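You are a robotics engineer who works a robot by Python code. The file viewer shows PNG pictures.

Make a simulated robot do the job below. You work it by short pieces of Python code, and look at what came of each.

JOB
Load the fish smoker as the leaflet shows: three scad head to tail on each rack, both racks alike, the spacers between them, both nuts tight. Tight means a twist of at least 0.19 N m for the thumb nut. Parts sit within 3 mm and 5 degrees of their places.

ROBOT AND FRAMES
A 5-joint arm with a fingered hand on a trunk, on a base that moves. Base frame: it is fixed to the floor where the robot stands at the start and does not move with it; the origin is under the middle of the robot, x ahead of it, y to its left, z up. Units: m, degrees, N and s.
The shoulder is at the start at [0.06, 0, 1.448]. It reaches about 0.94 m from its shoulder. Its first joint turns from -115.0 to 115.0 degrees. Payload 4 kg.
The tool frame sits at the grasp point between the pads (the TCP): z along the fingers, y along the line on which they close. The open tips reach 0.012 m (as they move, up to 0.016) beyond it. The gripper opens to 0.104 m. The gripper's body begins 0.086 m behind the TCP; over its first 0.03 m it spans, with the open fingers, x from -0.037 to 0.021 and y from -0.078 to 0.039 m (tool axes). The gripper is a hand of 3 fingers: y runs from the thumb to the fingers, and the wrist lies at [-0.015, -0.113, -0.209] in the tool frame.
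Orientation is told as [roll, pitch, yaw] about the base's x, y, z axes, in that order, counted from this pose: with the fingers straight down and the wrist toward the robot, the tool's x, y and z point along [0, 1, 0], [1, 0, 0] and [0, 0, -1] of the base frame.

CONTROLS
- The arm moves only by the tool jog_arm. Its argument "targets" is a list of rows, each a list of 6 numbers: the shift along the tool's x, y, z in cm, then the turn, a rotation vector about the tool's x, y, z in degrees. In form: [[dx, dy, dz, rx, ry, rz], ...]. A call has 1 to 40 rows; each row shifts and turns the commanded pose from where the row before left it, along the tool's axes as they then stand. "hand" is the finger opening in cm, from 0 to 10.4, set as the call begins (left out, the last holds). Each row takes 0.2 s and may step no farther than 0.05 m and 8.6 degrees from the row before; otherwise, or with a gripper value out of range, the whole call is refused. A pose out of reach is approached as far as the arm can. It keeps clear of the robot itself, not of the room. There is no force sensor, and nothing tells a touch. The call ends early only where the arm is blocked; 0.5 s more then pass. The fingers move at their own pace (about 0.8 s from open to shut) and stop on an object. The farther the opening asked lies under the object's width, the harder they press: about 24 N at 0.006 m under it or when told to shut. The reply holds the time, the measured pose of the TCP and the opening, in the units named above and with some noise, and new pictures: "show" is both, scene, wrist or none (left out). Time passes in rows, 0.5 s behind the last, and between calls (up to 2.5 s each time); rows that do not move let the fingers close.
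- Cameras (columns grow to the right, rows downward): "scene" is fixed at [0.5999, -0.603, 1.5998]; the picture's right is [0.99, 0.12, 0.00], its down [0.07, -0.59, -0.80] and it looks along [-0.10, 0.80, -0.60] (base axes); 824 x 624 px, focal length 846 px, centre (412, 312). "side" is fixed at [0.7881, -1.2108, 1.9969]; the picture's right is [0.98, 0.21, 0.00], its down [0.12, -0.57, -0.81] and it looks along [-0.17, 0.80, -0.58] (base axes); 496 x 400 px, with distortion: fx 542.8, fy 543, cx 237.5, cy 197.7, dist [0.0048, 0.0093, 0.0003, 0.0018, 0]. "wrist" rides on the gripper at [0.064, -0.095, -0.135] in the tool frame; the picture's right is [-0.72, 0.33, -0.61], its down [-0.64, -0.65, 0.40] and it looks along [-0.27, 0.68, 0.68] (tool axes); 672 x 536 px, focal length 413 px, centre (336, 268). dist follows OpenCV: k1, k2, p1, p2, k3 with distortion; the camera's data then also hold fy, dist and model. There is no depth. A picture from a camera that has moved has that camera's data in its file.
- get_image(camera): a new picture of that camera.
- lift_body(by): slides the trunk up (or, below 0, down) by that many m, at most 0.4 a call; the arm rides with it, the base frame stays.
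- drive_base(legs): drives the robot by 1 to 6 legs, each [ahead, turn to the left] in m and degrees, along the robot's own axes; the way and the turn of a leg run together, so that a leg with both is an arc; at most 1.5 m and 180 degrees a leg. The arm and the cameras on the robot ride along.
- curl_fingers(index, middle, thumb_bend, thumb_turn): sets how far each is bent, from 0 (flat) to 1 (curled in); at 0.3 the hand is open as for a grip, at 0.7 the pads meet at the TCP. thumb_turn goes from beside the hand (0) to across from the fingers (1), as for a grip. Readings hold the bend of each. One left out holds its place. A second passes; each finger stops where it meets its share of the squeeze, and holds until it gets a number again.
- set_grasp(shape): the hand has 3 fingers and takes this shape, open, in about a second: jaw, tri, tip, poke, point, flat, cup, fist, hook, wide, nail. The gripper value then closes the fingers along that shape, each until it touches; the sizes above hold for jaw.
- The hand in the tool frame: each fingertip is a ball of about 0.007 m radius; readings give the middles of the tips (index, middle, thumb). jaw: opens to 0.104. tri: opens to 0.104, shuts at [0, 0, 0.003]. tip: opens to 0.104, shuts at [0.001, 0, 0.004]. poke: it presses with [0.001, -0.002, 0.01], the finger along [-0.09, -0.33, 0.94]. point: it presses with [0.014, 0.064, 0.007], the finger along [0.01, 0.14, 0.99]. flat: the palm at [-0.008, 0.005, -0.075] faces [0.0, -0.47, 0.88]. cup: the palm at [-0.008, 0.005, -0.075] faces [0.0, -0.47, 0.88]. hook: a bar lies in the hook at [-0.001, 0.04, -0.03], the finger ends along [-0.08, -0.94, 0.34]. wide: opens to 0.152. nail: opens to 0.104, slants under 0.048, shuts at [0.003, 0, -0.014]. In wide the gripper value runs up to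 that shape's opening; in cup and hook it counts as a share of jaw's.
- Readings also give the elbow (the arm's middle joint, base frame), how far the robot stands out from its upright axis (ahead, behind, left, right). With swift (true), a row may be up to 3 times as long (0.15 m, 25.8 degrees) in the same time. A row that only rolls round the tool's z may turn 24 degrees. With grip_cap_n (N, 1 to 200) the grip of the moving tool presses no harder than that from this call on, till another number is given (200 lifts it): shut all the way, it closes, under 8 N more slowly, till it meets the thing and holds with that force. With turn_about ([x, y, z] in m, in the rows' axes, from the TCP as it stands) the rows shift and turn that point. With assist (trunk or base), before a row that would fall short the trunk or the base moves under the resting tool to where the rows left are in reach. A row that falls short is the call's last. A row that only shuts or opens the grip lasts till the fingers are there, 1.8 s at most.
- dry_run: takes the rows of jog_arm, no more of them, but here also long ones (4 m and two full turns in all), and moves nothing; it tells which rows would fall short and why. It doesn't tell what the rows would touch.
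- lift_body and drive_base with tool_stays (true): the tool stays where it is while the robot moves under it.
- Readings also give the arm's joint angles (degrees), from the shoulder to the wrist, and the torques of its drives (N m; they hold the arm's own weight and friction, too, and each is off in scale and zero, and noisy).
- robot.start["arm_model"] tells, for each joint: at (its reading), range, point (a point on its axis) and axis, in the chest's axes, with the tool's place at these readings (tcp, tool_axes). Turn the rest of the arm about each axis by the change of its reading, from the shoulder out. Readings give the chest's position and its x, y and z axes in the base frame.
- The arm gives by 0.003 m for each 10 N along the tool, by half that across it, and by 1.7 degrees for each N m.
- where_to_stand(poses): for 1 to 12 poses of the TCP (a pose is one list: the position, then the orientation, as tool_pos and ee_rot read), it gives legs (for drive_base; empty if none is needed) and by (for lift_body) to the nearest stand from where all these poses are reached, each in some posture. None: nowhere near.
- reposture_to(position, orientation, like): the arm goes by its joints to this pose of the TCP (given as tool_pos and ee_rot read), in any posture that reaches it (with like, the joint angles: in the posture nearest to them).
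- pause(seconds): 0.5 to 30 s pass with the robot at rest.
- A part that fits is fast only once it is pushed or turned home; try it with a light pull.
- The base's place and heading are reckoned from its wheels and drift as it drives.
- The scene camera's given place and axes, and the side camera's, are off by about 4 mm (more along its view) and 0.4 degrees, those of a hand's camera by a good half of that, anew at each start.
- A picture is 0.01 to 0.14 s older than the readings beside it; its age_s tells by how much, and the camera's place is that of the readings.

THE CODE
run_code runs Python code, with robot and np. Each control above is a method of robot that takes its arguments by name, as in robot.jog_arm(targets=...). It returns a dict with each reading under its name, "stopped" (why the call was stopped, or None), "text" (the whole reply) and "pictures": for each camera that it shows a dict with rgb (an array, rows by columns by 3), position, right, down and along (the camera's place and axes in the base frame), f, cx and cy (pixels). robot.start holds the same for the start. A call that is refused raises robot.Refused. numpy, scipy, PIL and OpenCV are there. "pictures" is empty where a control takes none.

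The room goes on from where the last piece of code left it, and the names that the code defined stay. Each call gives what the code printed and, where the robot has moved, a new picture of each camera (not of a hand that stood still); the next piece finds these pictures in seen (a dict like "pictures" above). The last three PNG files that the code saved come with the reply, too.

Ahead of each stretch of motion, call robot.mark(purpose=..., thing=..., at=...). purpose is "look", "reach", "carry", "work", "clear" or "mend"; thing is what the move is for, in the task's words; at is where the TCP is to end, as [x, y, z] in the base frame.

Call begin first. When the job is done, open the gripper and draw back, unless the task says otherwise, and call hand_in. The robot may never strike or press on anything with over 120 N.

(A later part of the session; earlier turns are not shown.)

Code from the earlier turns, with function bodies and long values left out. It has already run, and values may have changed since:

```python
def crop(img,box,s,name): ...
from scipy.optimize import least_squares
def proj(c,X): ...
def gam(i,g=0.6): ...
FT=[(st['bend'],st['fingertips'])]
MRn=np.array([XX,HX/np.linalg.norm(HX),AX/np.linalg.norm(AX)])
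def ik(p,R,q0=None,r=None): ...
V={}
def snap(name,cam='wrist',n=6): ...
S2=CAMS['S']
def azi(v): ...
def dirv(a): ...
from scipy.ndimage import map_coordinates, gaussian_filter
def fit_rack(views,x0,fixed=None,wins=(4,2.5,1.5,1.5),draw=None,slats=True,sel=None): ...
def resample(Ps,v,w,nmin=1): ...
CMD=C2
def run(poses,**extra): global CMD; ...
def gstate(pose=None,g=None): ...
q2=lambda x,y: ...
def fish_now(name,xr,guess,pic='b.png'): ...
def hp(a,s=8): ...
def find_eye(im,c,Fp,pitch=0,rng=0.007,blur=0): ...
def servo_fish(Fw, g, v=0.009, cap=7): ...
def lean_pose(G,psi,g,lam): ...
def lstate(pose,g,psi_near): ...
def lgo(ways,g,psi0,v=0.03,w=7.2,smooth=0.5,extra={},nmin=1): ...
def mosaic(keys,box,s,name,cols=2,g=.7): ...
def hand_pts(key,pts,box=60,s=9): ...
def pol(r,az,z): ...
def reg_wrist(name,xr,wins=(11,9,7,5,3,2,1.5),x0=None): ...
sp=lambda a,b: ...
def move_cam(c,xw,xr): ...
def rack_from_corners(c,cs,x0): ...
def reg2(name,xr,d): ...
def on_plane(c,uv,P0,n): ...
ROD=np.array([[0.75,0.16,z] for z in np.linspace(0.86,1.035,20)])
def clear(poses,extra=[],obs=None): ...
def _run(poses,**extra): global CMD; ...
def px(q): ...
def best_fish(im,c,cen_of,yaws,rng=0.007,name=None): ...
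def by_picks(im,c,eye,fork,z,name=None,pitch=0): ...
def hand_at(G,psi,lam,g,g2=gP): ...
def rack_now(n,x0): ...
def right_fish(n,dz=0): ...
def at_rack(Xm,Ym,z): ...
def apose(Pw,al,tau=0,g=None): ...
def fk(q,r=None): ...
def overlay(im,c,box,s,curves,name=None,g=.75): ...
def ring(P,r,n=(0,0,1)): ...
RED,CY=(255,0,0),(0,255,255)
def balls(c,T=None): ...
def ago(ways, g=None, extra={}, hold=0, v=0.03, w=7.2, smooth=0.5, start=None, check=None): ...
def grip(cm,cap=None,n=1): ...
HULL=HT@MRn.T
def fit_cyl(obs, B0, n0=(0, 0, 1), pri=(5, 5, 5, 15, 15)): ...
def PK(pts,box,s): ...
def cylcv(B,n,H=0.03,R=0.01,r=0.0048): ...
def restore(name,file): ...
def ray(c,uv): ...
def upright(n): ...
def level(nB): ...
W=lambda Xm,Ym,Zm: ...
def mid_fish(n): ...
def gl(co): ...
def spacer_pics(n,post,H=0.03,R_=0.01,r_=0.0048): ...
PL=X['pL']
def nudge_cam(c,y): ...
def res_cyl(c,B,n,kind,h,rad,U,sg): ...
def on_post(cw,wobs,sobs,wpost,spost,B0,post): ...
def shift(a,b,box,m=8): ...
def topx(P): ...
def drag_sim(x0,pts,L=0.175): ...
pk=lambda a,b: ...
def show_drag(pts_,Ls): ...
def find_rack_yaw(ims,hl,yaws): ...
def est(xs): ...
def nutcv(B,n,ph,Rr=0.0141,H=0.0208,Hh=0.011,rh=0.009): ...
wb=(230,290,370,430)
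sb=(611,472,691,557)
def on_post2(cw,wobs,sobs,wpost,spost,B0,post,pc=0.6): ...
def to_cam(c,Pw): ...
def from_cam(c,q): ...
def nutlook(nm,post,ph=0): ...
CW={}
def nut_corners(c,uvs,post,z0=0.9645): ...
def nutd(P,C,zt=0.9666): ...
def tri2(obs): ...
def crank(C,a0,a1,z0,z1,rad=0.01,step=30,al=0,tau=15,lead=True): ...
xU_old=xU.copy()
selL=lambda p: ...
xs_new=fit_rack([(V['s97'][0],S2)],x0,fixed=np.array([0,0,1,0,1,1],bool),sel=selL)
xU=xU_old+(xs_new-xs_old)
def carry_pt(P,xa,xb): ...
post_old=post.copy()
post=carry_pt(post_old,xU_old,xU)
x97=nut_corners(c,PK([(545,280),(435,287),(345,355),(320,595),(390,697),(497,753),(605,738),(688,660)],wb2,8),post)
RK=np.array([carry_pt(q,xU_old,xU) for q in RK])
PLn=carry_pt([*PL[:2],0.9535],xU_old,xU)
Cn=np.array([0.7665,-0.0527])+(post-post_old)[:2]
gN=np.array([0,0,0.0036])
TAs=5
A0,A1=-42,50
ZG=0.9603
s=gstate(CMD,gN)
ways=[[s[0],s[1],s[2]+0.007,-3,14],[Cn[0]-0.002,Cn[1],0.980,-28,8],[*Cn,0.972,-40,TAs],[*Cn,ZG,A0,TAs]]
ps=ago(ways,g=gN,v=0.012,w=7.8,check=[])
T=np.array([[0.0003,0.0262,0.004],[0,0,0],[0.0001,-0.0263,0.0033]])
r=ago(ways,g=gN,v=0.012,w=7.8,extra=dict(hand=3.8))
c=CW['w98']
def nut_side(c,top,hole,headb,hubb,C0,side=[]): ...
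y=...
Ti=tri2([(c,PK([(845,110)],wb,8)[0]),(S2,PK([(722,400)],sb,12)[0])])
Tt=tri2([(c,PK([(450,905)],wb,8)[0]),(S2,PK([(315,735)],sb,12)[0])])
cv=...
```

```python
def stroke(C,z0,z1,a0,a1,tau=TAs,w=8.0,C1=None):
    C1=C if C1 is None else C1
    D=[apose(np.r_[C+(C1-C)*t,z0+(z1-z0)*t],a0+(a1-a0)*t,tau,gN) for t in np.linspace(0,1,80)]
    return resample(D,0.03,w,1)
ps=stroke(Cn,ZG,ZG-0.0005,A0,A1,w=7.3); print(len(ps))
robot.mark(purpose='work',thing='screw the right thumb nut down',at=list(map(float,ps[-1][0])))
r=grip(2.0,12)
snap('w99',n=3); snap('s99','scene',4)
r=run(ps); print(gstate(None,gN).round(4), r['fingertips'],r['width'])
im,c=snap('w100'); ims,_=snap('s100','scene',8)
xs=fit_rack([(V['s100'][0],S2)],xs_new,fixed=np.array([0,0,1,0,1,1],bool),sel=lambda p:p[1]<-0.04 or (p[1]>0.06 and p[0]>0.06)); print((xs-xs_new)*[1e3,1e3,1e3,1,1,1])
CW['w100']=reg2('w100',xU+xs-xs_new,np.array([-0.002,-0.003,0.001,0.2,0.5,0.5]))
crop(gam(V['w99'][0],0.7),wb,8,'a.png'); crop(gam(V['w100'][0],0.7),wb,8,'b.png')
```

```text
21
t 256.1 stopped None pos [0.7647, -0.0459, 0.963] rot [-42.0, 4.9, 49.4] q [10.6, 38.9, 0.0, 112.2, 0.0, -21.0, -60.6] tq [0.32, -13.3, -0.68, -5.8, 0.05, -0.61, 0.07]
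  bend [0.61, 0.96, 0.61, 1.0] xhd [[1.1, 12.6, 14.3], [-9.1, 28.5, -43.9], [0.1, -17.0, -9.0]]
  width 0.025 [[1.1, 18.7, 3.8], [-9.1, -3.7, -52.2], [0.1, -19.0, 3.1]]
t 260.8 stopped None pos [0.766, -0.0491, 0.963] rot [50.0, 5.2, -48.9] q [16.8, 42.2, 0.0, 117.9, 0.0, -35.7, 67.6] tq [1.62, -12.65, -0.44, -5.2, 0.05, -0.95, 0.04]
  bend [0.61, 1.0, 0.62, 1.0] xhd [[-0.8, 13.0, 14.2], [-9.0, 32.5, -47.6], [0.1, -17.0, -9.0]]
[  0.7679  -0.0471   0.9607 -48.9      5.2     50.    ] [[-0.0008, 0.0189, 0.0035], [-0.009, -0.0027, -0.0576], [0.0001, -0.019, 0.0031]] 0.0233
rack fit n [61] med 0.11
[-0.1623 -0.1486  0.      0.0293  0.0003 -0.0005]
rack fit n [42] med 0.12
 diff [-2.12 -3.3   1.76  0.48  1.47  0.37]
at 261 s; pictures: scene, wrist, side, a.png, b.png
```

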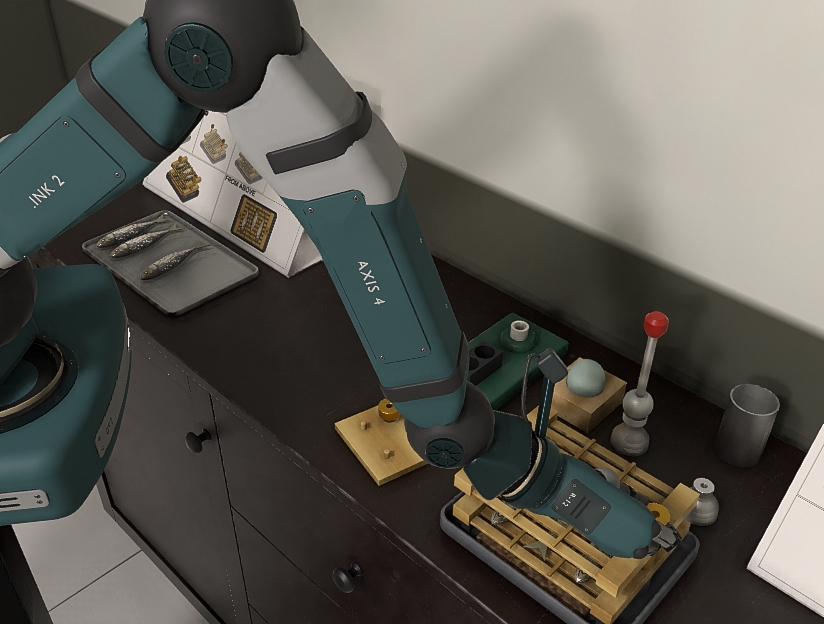

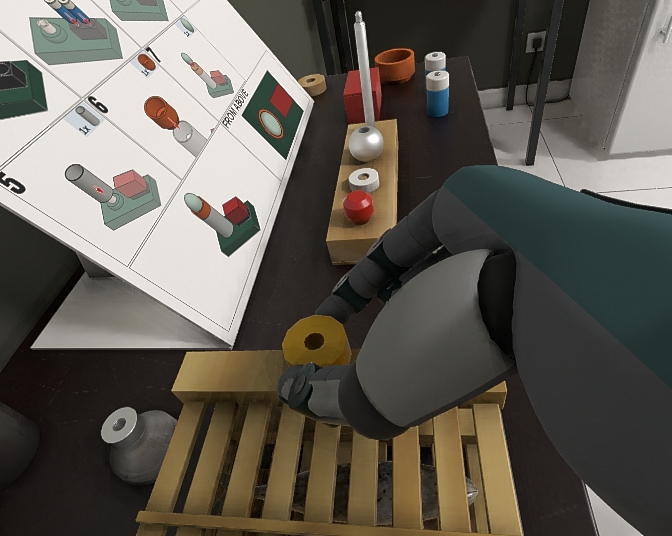

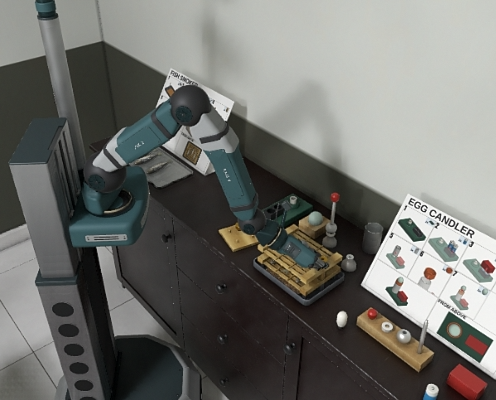

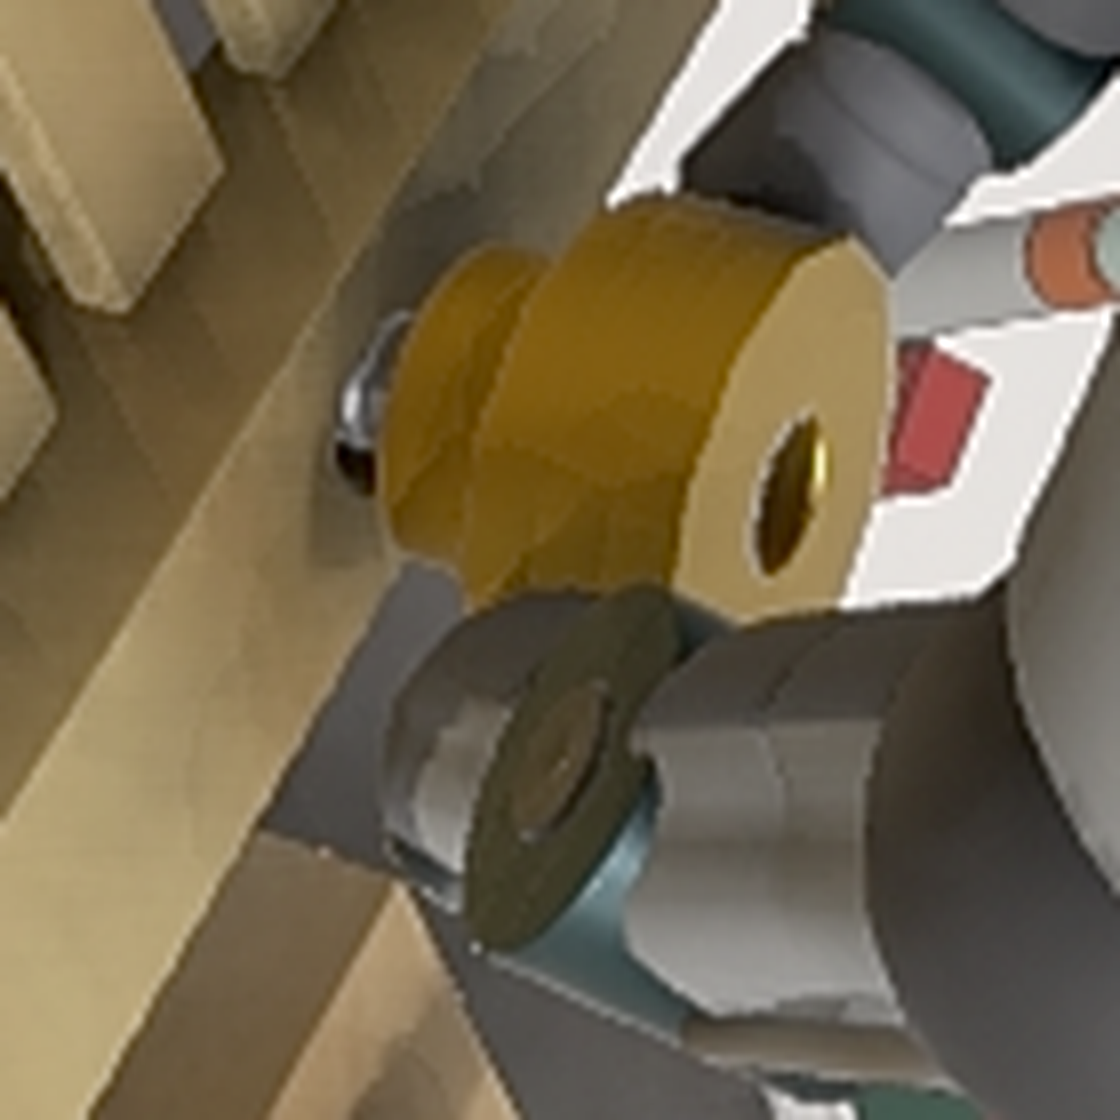

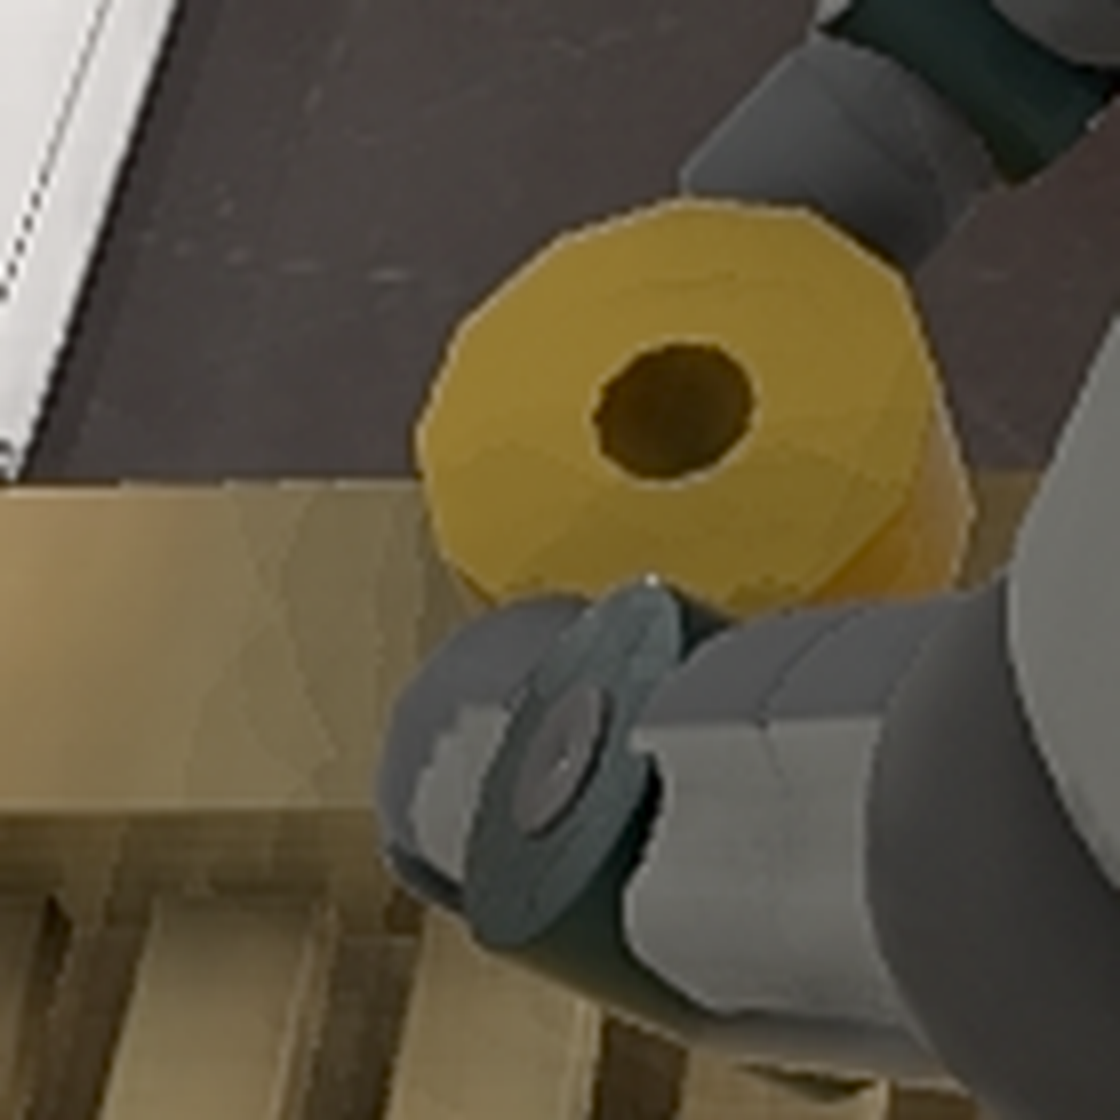

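```python
nut_corners(CW['w100'],PK([(417,437),(460,325),(563,235),(688,197),(808,207),(900,272),(905,505),(820,595),(437,545)],wb,8),post)
r=grip(3.8,200)
ps=stroke(Cn,ZG-0.0005,ZG-0.0005,A1,A0,w=11); print(len(ps))
r=run(ps,swift=True); print(gstate(None,gN).round(4), r['fingertips'],r['width'])
im,c=snap('w101'); ims,_=snap('s101','scene',8)
DA=np.array([-0.0024,0.0026,0.003,0.39,0.53,-0.07])
CW['w101']=reg2('w101',xU,DA)
cv=[(ring(np.r_[y[:2],y[2]],0.0139),RED),(ring(np.r_[y[:2],y[3]],0.0139),RED),(ring(np.r_[y[:2],y[4]],y[5]),(0,255,0)),(ring(np.r_[y[:2],0.940],0.005),CY)]
overlay(V['w101'][0],CW['w101'],wb,8,cv,'a.png'); overlay(V['s101'][0],S2,sb,12,cv,'b.png')
print(shift(V['s98'][0],V['s101'][0],(643,505,669,532)), shift(V['s98'][0],V['s101'][0],(560,530,610,590)))
```

```text
rms 1.98 off [-0.57  2.5 ] top z 0.9623 phase 29.5
t 262.0 stopped None pos [0.7654, -0.0482, 0.9637] rot [49.9, 5.1, -48.9] q [16.8, 42.1, 0.0, 118.0, 0.0, -35.7, 67.5] tq [0.12, -12.75, -0.76, -5.41, 0.07, -0.92, -0.06]
  bend [0.55, 0.94, 0.56, 1.0] xhd [[0.5, 18.3, 18.3], [-8.5, 26.5, -41.0], [0.3, -23.6, -13.4]]
  width 0.0388 [[0.5, 25.6, 3.6], [-8.5, -3.5, -48.7], [0.3, -26.9, 3.5]]
14
t 265.1 stopped None pos [0.7648, -0.0442, 0.9643] rot [-42.0, 5.0, 49.4] q [10.5, 38.7, 0.0, 112.4, 0.0, -21.0, -60.6] tq [1.0, -13.31, -0.38, -6.16, 0.04, -0.78, -0.04]
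  bend [0.55, 0.93, 0.55, 1.0] xhd [[0.5, 18.3, 18.3], [-9.6, 25.1, -40.7], [0.3, -23.6, -13.4]]
[  0.7665  -0.0459   0.9616  49.4      5.     -42.    ] [[0.0005, 0.0256, 0.0036], [-0.0096, -0.0045, -0.0476], [0.0003, -0.0269, 0.0035]] 0.039
rack fit n [103] med 0.13
 diff [-1.33  2.56  3.95  0.39  0.5  -0.04]
(array([-0.2677,  0.1555], dtype=float32), 0.8959822654724121) (array([-0.01  ,  0.0063], dtype=float32), 0.9977311491966248)
at 265 s; pictures: scene, wrist, side, a.png, b.png
```

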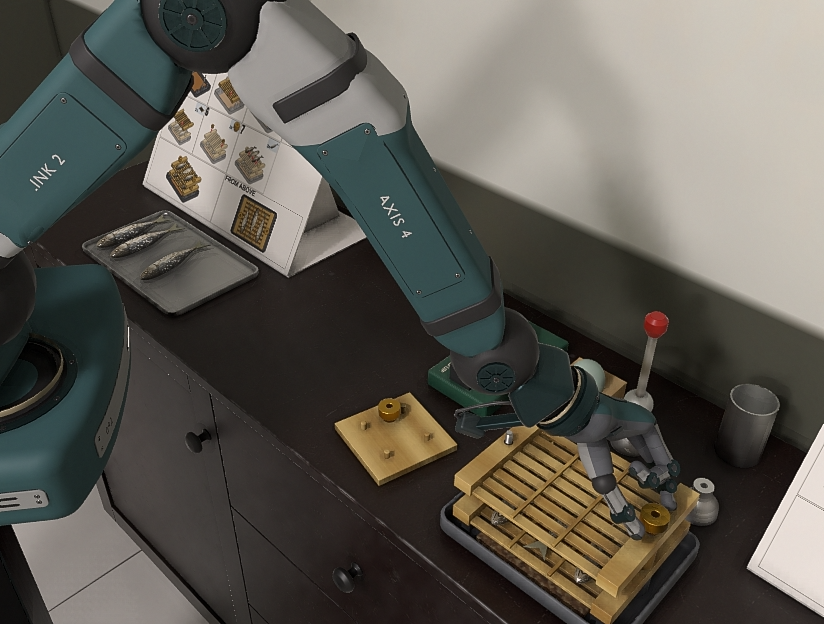

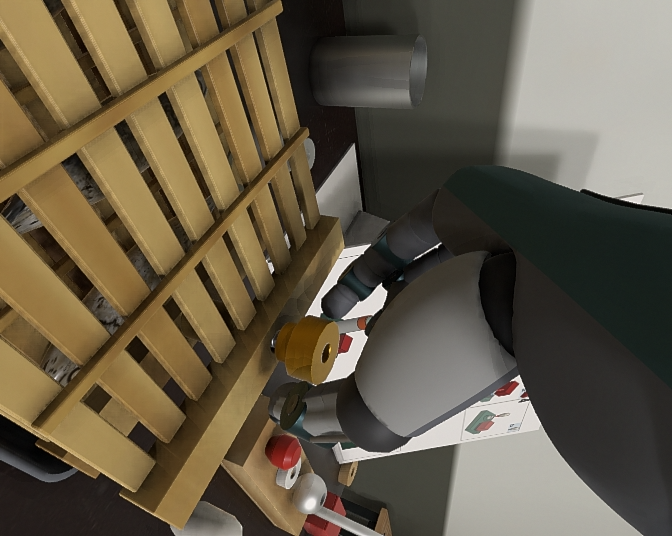

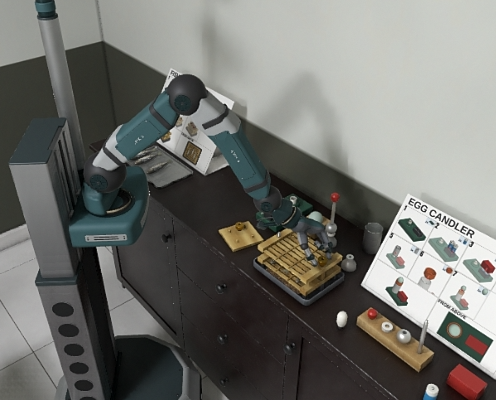

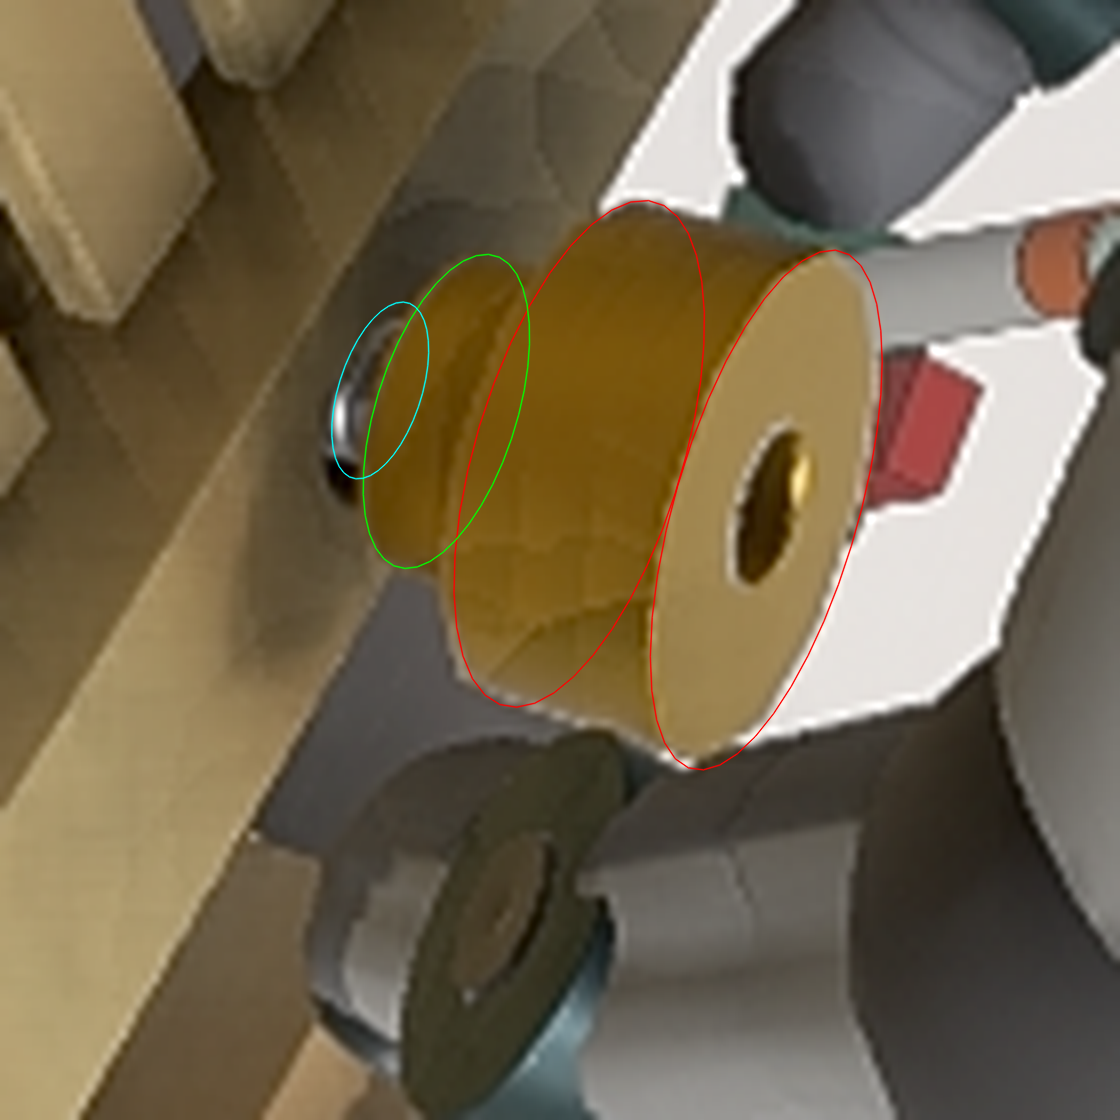

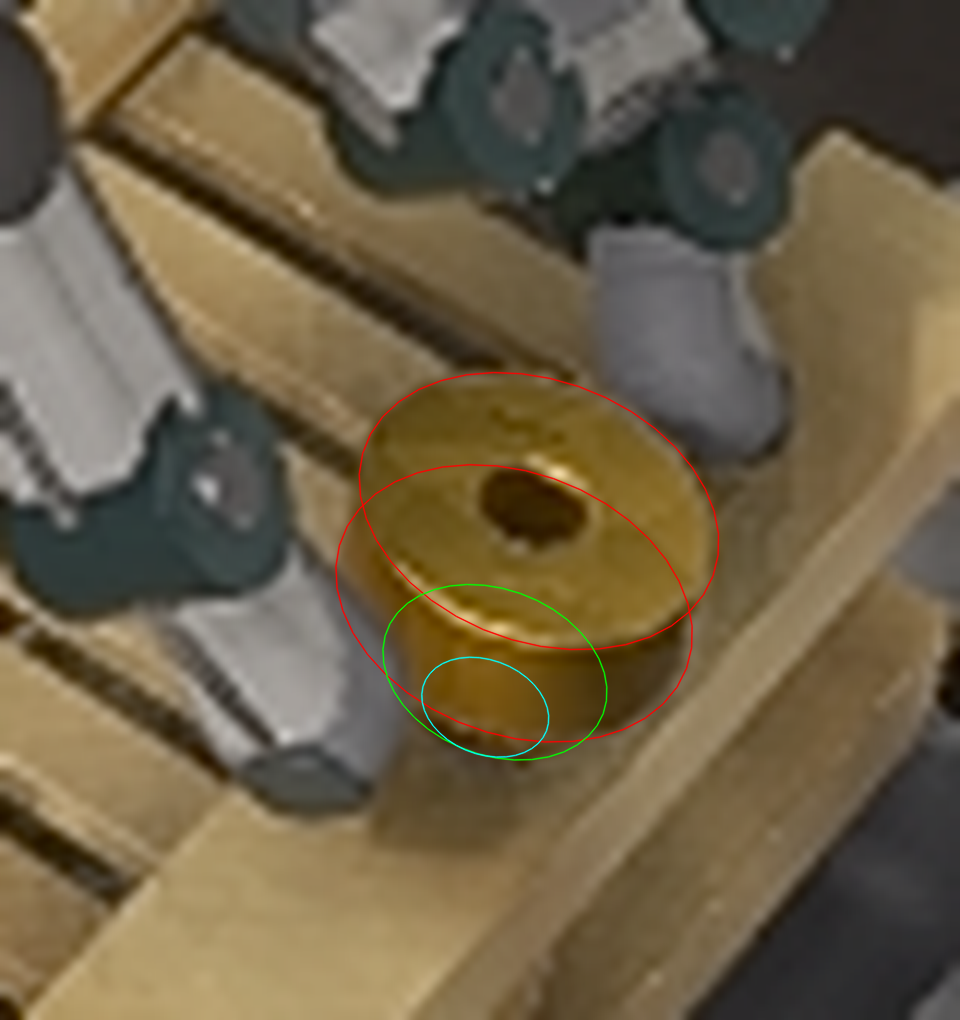

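```python
seen_=set(); rowsT=[]; rowsI=[]
for b,ft in FT:
    h=1000*np.array(ft)@MRn.T; b=list(b.values()) if isinstance(b,dict) else b
    rowsT.append((b[3],b[2],*h[2].round(0))); rowsI.append((b[0],*h[0].round(0)))
for t in sorted(set(rowsT)):
    if t[0]<0.9: print(np.array(t).tolist(),end='; ')
print()
d={}
for t in rowsT:
    if t[0]>=0.98: d.setdefault(t[1],[]).append(t[2:])
print({k:np.median(v,0).tolist() for k,v in sorted(d.items())})
d={}
for t in rowsI: d.setdefault(t[0],[]).append(t[1:])
print({k:np.median(v,0).tolist() for k,v in sorted(d.items())})
```

```text
[0.45, 0.78, 66.0, 13.0, -15.0]; [0.57, 0.74, 60.0, 7.0, -14.0]; [0.65, 0.7, 49.0, -3.0, -10.0]; [0.65, 0.73, 53.0, -1.0, -11.0]; [0.65, 0.74, 53.0, -1.0, -11.0]; [0.66, 0.7, 47.0, -4.0, -10.0]; [0.66, 0.75, 52.0, -6.0, -12.0]; [0.67, 0.75, 51.0, -5.0, -11.0]; [0.68, 0.73, 50.0, -4.0, -11.0]; [0.68, 0.73, 50.0, -2.0, -11.0]; [0.68, 0.74, 48.0, 1.0, -9.0]; [0.68, 0.74, 50.0, -3.0, -10.0]; [0.68, 0.74, 50.0, -2.0, -11.0]; [0.68, 0.78, 50.0, 1.0, -10.0]; [0.69, 0.71, 45.0, -4.0, -8.0]; [0.69, 0.72, 46.0, -4.0, -9.0]; [0.69, 0.73, 49.0, -4.0, -11.0]; [0.69, 0.77, 48.0, 1.0, -7.0]; [0.7, 0.74, 48.0, -3.0, -10.0]; [0.7, 0.79, 47.0, 0.0, -7.0]; [0.71, 0.71, 42.0, -6.0, -9.0]; [0.71, 0.71, 43.0, -6.0, -8.0]; [0.71, 0.77, 46.0, -0.0, -7.0]; [0.71, 0.81, 44.0, 12.0, -5.0]; [0.72, 0.75, 41.0, 2.0, -5.0]; [0.72, 0.76, 45.0, -0.0, -7.0]; [0.72, 0.83, 44.0, 12.0, -5.0]; [0.73, 0.54, 43.0, -18.0, -18.0]; [0.73, 0.7, 40.0, -6.0, -8.0]; [0.73, 0.72, 44.0, -3.0, -9.0]; [0.73, 0.73, 41.0, -1.0, -7.0]; [0.73, 0.73, 44.0, 4.0, -7.0]; [0.74, 0.63, 40.0, -12.0, -14.0]; [0.74, 0.71, 39.0, -2.0, -5.0]; [0.74, 0.73, 41.0, 1.0, -6.0]; [0.74, 0.78, 43.0, 4.0, -6.0]; [0.74, 0.8, 43.0, 4.0, -5.0]; [0.75, 0.66, 38.0, -15.0, -12.0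]; [0.75, 0.66, 40.0, -11.0, -10.0]; [0.75, 0.83, 41.0, 10.0, -4.0]; [0.75, 0.83, 42.0, 11.0, -4.0]; [0.76, 0.36, 38.0, -26.0, -18.0]; [0.76, 0.73, 40.0, -5.0, -6.0]; [0.76, 0.76, 40.0, -5.0, -6.0]; [0.77, 0.67, 36.0, -6.0, -9.0]; [0.77, 0.67, 37.0, -8.0, -9.0]; [0.77, 0.67, 37.0, -7.0, -9.0]; [0.77, 0.73, 38.0, -4.0, -6.0]; [0.78, 0.62, 35.0, -16.0, -13.0]; [0.78, 0.7, 34.0, -8.0, -6.0]; [0.78, 0.71, 34.0, -8.0, -6.0]; [0.78, 0.71, 36.0, -2.0, -6.0]; [0.78, 0.72, 38.0, -5.0, -6.0]; [0.79, 0.7, 34.0, -20.0, -11.0]; [0.79, 0.7, 35.0, -11.0, -8.0]; [0.79, 0.7, 36.0, -13.0, -10.0]; [0.8, 0.7, 33.0, -20.0, -11.0]; [0.8, 0.7, 33.0, -19.0, -11.0]; [0.81, 0.62, 32.0, -16.0, -12.0]; [0.81, 0.71, 31.0, -9.0, -5.0]; [0.81, 0.78, 32.0, 3.0, -2.0]; [0.82, 0.7, 29.0, -27.0, -15.0]; [0.82, 0.7, 30.0, -22.0, -12.0]; [0.82, 0.73, 37.0, 2.0, -6.0]; [0.83, 0.72, 28.0, -5.0, -4.0]; [0.84, 0.78, 36.0, 5.0, -5.0]; [0.84, 0.78, 37.0, 6.0, -5.0]; [0.84, 0.79, 37.0, 6.0, -5.0]; [0.84, 0.8, 33.0, 8.0, -4.0]; [0.86, 0.7, 25.0, -11.0, -5.0]; 
{0.54: [0.0, -23.0, -13.0], 0.55: [0.0, -23.5, -13.5], 0.56: [0.0, -24.0, -14.0], 0.57: [0.0, -21.0, -12.0], 0.58: [0.0, -21.0, -12.0], 0.6: [0.0, -18.0, -10.0], 0.61: [0.0, -18.0, -10.0], 0.62: [2.5, -17.0, -9.0], 0.63: [1.0, -15.0, -8.0], 0.64: [1.0, -15.0, -8.0], 0.68: [7.0, -11.0, -4.0]}
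{0.3: [6.0, 45.0, 37.0], 0.31: [0.0, 44.0, 36.0], 0.54: [0.0, 19.0, 19.0], 0.55: [1.0, 19.0, 19.0], 0.56: [0.0, 17.0, 17.0], 0.57: [0.0, 16.0, 17.0], 0.59: [4.0, 14.0, 15.0], 0.6: [1.0, 13.0, 15.0], 0.61: [1.0, 13.0, 14.0], 0.62: [0.0, 12.0, 13.0], 0.63: [0.0, 10.0, 12.0], 0.64: [1.0, 8.0, 11.0], 0.65: [0.0, 8.0, 10.0], 0.7: [5.0, 2.0, 7.0], 0.72: [5.0, 2.0, 2.0], 0.73: [5.5, 0.0, -0.5], 0.74: [5.0, 0.0, -2.0], 0.75: [6.0, -2.0, -4.0], 0.76: [5.0, -2.0, -8.0]}
at 265 s; pictures: none, as the robot has not moved
```

```python
import io, contextlib
def quiet(f,*a,**k):
    b=io.StringIO()
    with contextlib.redirect_stdout(b): r=f(*a,**k)
    return r
def arc(C,z0,z1,a0,a1,t0,t1,w):
    D=[apose(np.r_[C,z0+(z1-z0)*t],a0+(a1-a0)*t,t0+(t1-t0)*t,gN) for t in np.linspace(0,1,80)]
    return resample(D,0.03,w,1)
A0,A1,TAs=-46,54,7.5
print([gstate(apose(np.r_[Cn,0.96],a,TAs,gN),gN)[3].round(1) for a in (A0,A1)],[clear([apose(np.r_[Cn,0.956],a,TAs,gN)],obs=dict(rk=RK,rod=ROD)) for a in (A0,A1)])
selF=lambda p:p[1]<-0.03 or (p[0]>0.06 and p[1]>0.05)
FIX=np.array([0,0,1,0,1,1],bool)
xs_ref=quiet(fit_rack,[(V['s101'][0],S2)],xs_new,fixed=FIX,sel=selF); xU_ref=xU.copy(); xs_cur=xs_ref.copy()
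def track(nm):
    global xs_cur,xU
    ims,_=snap('s'+nm,'scene',5); xs_cur=quiet(fit_rack,[(ims,S2)],xs_cur,fixed=FIX,sel=selF); xU=xU_ref+(xs_cur-xs_ref); return ((xs_cur-xs_ref)*[1e3,1e3,1e3,1,1,1])[[0,1,3]].round(2)
PRref=np.array([0.7694,-0.0491,0.9535]); Cref=Cn.copy()
def cycle(nm,Pref,Cref,dz=0.00037,cap=12,back=True):
    global ZG
    s=gstate(CMD,gN); C=s[:2]
    r=quiet(run,[CMD]+arc(C,s[2],s[2]-dz,s[5],A1,s[4],s[4],11),swift=True,hand=2.0,grip_cap_n=cap); ZG-=dz
    print(nm,'t',r['time_s'],'stopped',r['stopped'],'tq',r['joint torques'],'tips',(np.array(r['fingertips'])[[0,2]]*1000).round(1).tolist(),'yaw',gstate(None,gN)[3].round(1))
    if r['stopped'] or not back: return r
    r=quiet(run,[CMD]+arc(C,ZG,ZG,A1,A0,s[4],TAs,12.5),swift=True,hand=3.8,grip_cap_n=200)
    d=track(nm); snap('w'+nm,n=4); print('   back t',r['time_s'],'smoker',d,'post',(carry_pt(Pref,xU_ref,xU)-Pref).round(4)[:2],gstate(None,gN).round(4)); return r
ZG=gstate(CMD,gN)[2]
robot.mark(purpose='work',thing='screw the right thumb nut down',at=list(map(float,CMD[0])))
for k in range(3):
    r=cycle('n%d'%k,PRref,Cref)
    if r['stopped'] or np.linalg.norm(carry_pt(PRref,xU_ref,xU)-PRref)>0.0015: break
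nm='n%d'%k
CW['w'+nm]=reg2('w'+nm,xU,DA)
overlay(V['w'+nm][0],CW['w'+nm],wb,8,cv,'a.png'); overlay(V['s'+nm][0],S2,sb,12,cv,'b.png')
```

```text
[np.float64(53.0), np.float64(-51.4)] [{'rk': (np.float64(11.9), 0), 'rod': (np.float64(131.1), 0)}, {'rk': (np.float64(12.4), 0), 'rod': (np.float64(187.7), 0)}]
n0 t 269.6 stopped None tq [1.35, -12.47, -0.59, -3.33, 0.05, -0.58, -0.02] tips [[0.9, 18.0, 4.1], [1.4, -19.0, 1.2]] yaw -50.3
   back t 273.6 smoker [-0.03 -0.01  0.  ] post [-0. -0.] [  0.7663  -0.0457   0.9613  52.9      7.2    -46.    ]
n1 t 278.1 stopped None tq [-1.14, -11.76, -0.66, -3.56, 0.04, -0.59, -0.09] tips [[0.2, 18.0, 4.3], [0.1, -19.9, 3.3]] yaw -51.4
   back t 282.1 smoker [-0.04 -0.01 -0.  ] post [-0. -0.] [  0.7678  -0.0481   0.9611  53.2      7.7    -45.9   ]
n2 t 286.7 stopped None tq [-0.47, -11.48, -0.46, -2.27, 0.0, -0.12, -0.14] tips [[-0.9, 17.5, 4.1], [-0.1, -19.4, 3.0]] yaw -51.3
   back t 290.8 smoker [-0.04 -0.02 -0.01] post [-0. -0.] [  0.7661  -0.0468   0.9584  53.       7.3    -46.    ]
rack fit n [103] med 0.09
 diff [-3.97  2.95  5.32  0.26  0.36 -0.07]
at 291 s; pictures: scene, wrist, side, a.png, b.png
```

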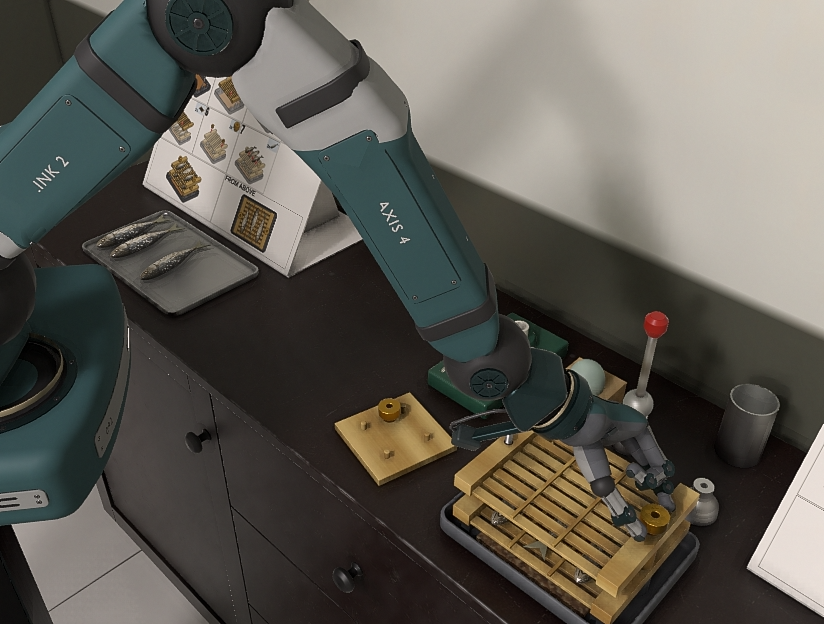

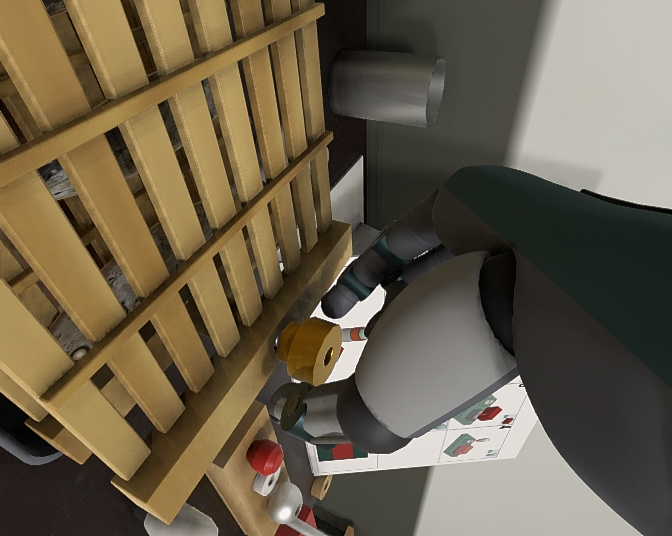

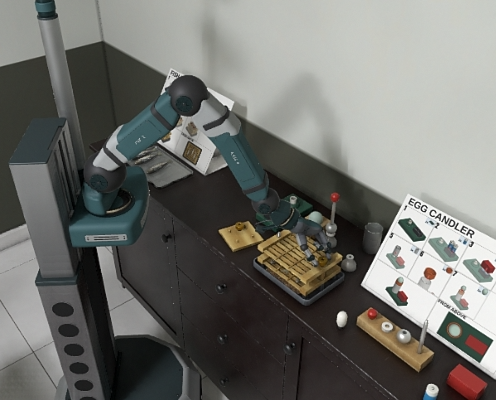

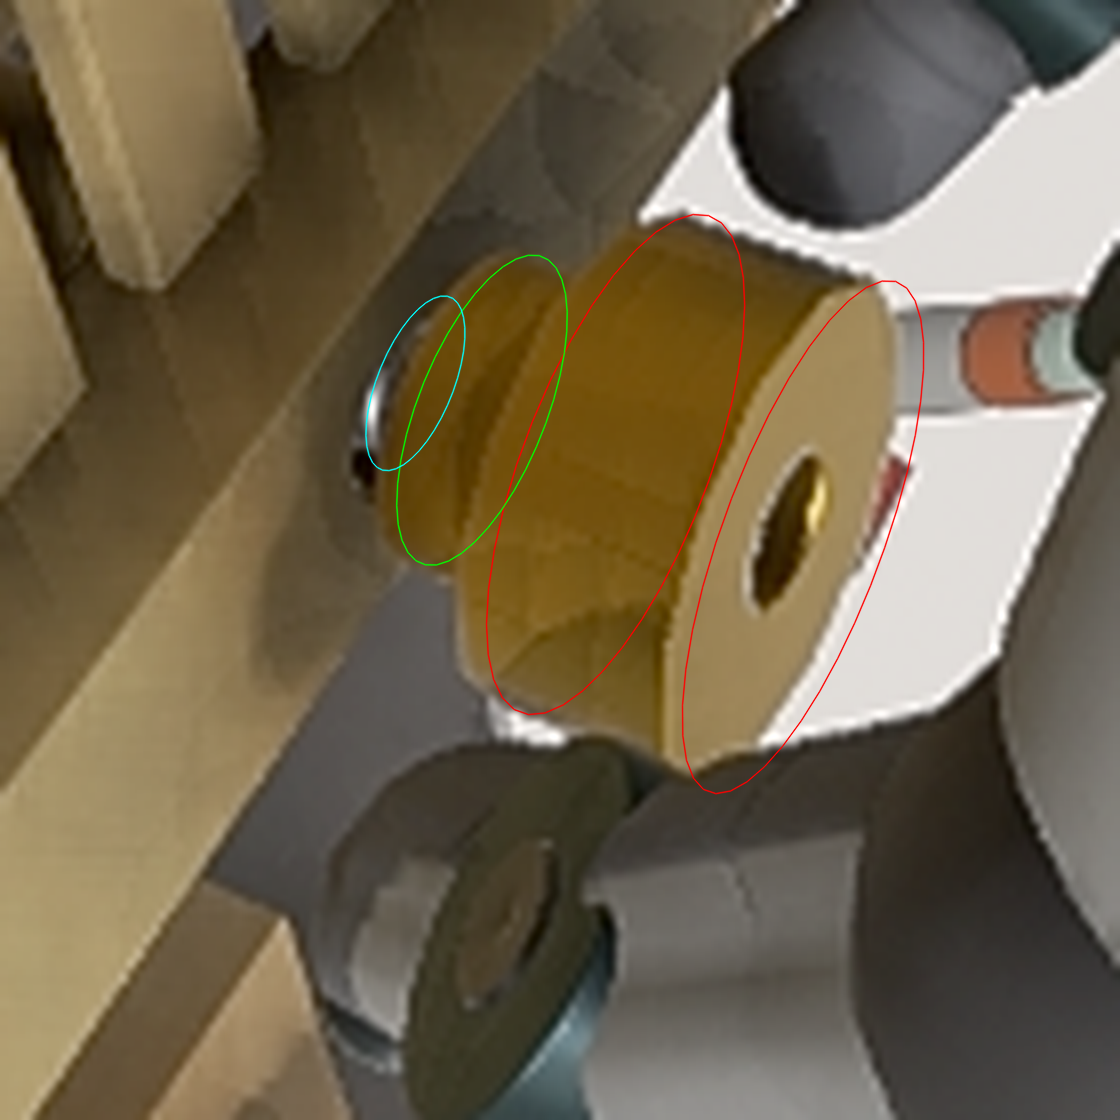

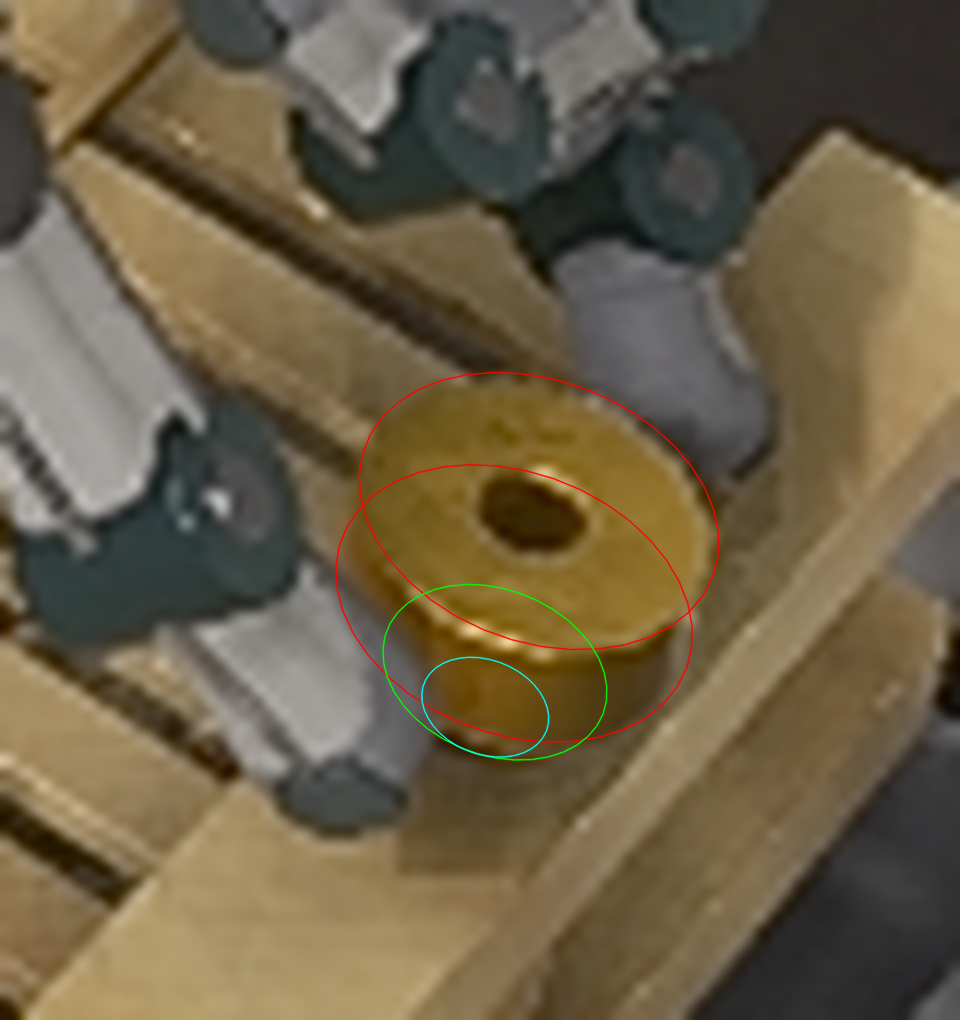

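```python
def nut_dz(nm,Pref,d=None,z0=0.0):
    c=quiet(reg2,nm,xU,DA if d is None else d); CW[nm]=c; im=V[nm][0].astype(float); C=carry_pt(Pref,xU_ref,xU)[:2]
    g=np.sqrt(sum(gaussian_filter(im[...,k],0.7,order=o)**2 for k in range(3) for o in((0,1),(1,0))))
    a=azi(c['position']-np.r_[C,0.95]); best=(-1,)
    rings=[(0.9642,0.0138,np.arange(a-75,a+76,5)),(0.9642,0.0043,np.arange(0,360,15)),(0.953,0.0138,np.arange(a-75,a+76,5)),(0.9444,0.0088,np.arange(a-70,a+71,5)),(0.9642,0.0138,np.arange(a+120,a+241,5))]
    P0=np.vstack([np.array([np.r_[C,z]+r_*dirv(t) for t in T_]) for z,r_,T_ in rings]); side=dirv(a+90)
    for dz in np.arange(-0.0055,0.0008,0.00005):
        for ds in np.arange(-0.001,0.00101,0.00025):
            u=proj(c,P0+[0,0,dz]+ds*side)-0.5; sc=np.sqrt(map_coordinates(g,[u[:,1],u[:,0]],order=1)).mean()
            if sc>best[0]: best=(sc,dz,ds)
    return round(best[1]*1000,2),round(best[2]*1000,2),round(best[0],2)
for nm in ['w98','w101','wn0','wn1','wn2']: print(nm,nut_dz(nm,PRref))
for k in range(3,8):
    r=cycle('n%d'%k,PRref,Cref); z=nut_dz('wn%d'%k,PRref); print('   nut',z)
    if r['stopped'] or np.linalg.norm(carry_pt(PRref,xU_ref,xU)-PRref)>0.0015: break
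nm='n%d'%k
overlay(V['w'+nm][0],CW['w'+nm],wb,8,cv,'a.png'); overlay(V['s'+nm][0],S2,sb,12,cv,'b.png')
```

```text
w98 (np.float64(0.1), np.float64(0.25), np.float64(6.16))
w101 (np.float64(-0.15), np.float64(0.0), np.float64(6.02))
wn0 (np.float64(-0.5), np.float64(0.0), np.float64(6.05))
wn1 (np.float64(-0.8), np.float64(0.0), np.float64(5.99))
wn2 (np.float64(-1.15), np.float64(0.0), np.float64(6.06))
n3 t 295.2 stopped None tq [0.84, -12.05, -0.62, -3.22, 0.07, -0.57, 0.0] tips [[0.0, 18.3, 3.8], [0.5, -18.9, 2.6]] yaw -51.6
   back t 299.3 smoker [-0.07 -0.01 -0.01] post [-0.0001 -0.    ] [  0.7674  -0.0458   0.9601  53.       7.4    -46.    ]
   nut (np.float64(-1.4), np.float64(0.0), np.float64(6.01))
n4 t 303.7 stopped None tq [1.14, -12.09, -0.65, -3.16, 0.06, -0.44, -0.02] tips [[0.5, 18.4, 4.5], [0.0, -18.6, 1.8]] yaw -51.5
   back t 307.8 smoker [-0.07 -0.02 -0.01] post [-0.0001 -0.    ] [  0.7671  -0.0461   0.9586  53.1      7.3    -46.1   ]
   nut (np.float64(-1.8), np.float64(0.0), np.float64(6.16))
n5 t 312.3 stopped None tq [-0.94, -11.63, -0.69, -3.3, 0.05, -0.41, -0.04] tips [[-0.4, 18.5, 3.5], [-0.9, -19.1, 3.3]] yaw -51.2
   back t 316.4 smoker [-0.09 -0.01 -0.01] post [-0.0001 -0.    ] [  0.768   -0.0442   0.9585  53.2      7.4    -46.    ]
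   nut (np.float64(-2.05), np.float64(0.0), np.float64(5.8))
n6 t 320.8 stopped None tq [-0.08, -11.7, -0.39, -2.45, 0.06, -0.2, -0.06] tips [[0.2, 17.9, 2.0], [-0.2, -18.6, 1.8]] yaw -51.2
   back t 324.9 smoker [-0.11 -0.01 -0.01] post [-0.0001 -0.    ] [  0.7674  -0.0449   0.9569  53.3      7.6    -46.1   ]
   nut (np.float64(-2.35), np.float64(-0.25), np.float64(5.64))
n7 t 329.4 stopped None tq [1.61, -12.24, -0.7, -3.24, 0.02, -0.5, 0.0] tips [[1.0, 17.7, 4.6], [2.2, -18.6, 1.0]] yaw -51.3
   back t 333.9 smoker [-0.13 -0.   -0.02] post [-0.0001 -0.    ] [  0.7671  -0.047    0.9579  53.1      7.4    -46.    ]
   nut (np.float64(-2.65), np.float64(-0.25), np.float64(5.74))
at 334 s; pictures: scene, wrist, side, a.png, b.png
```

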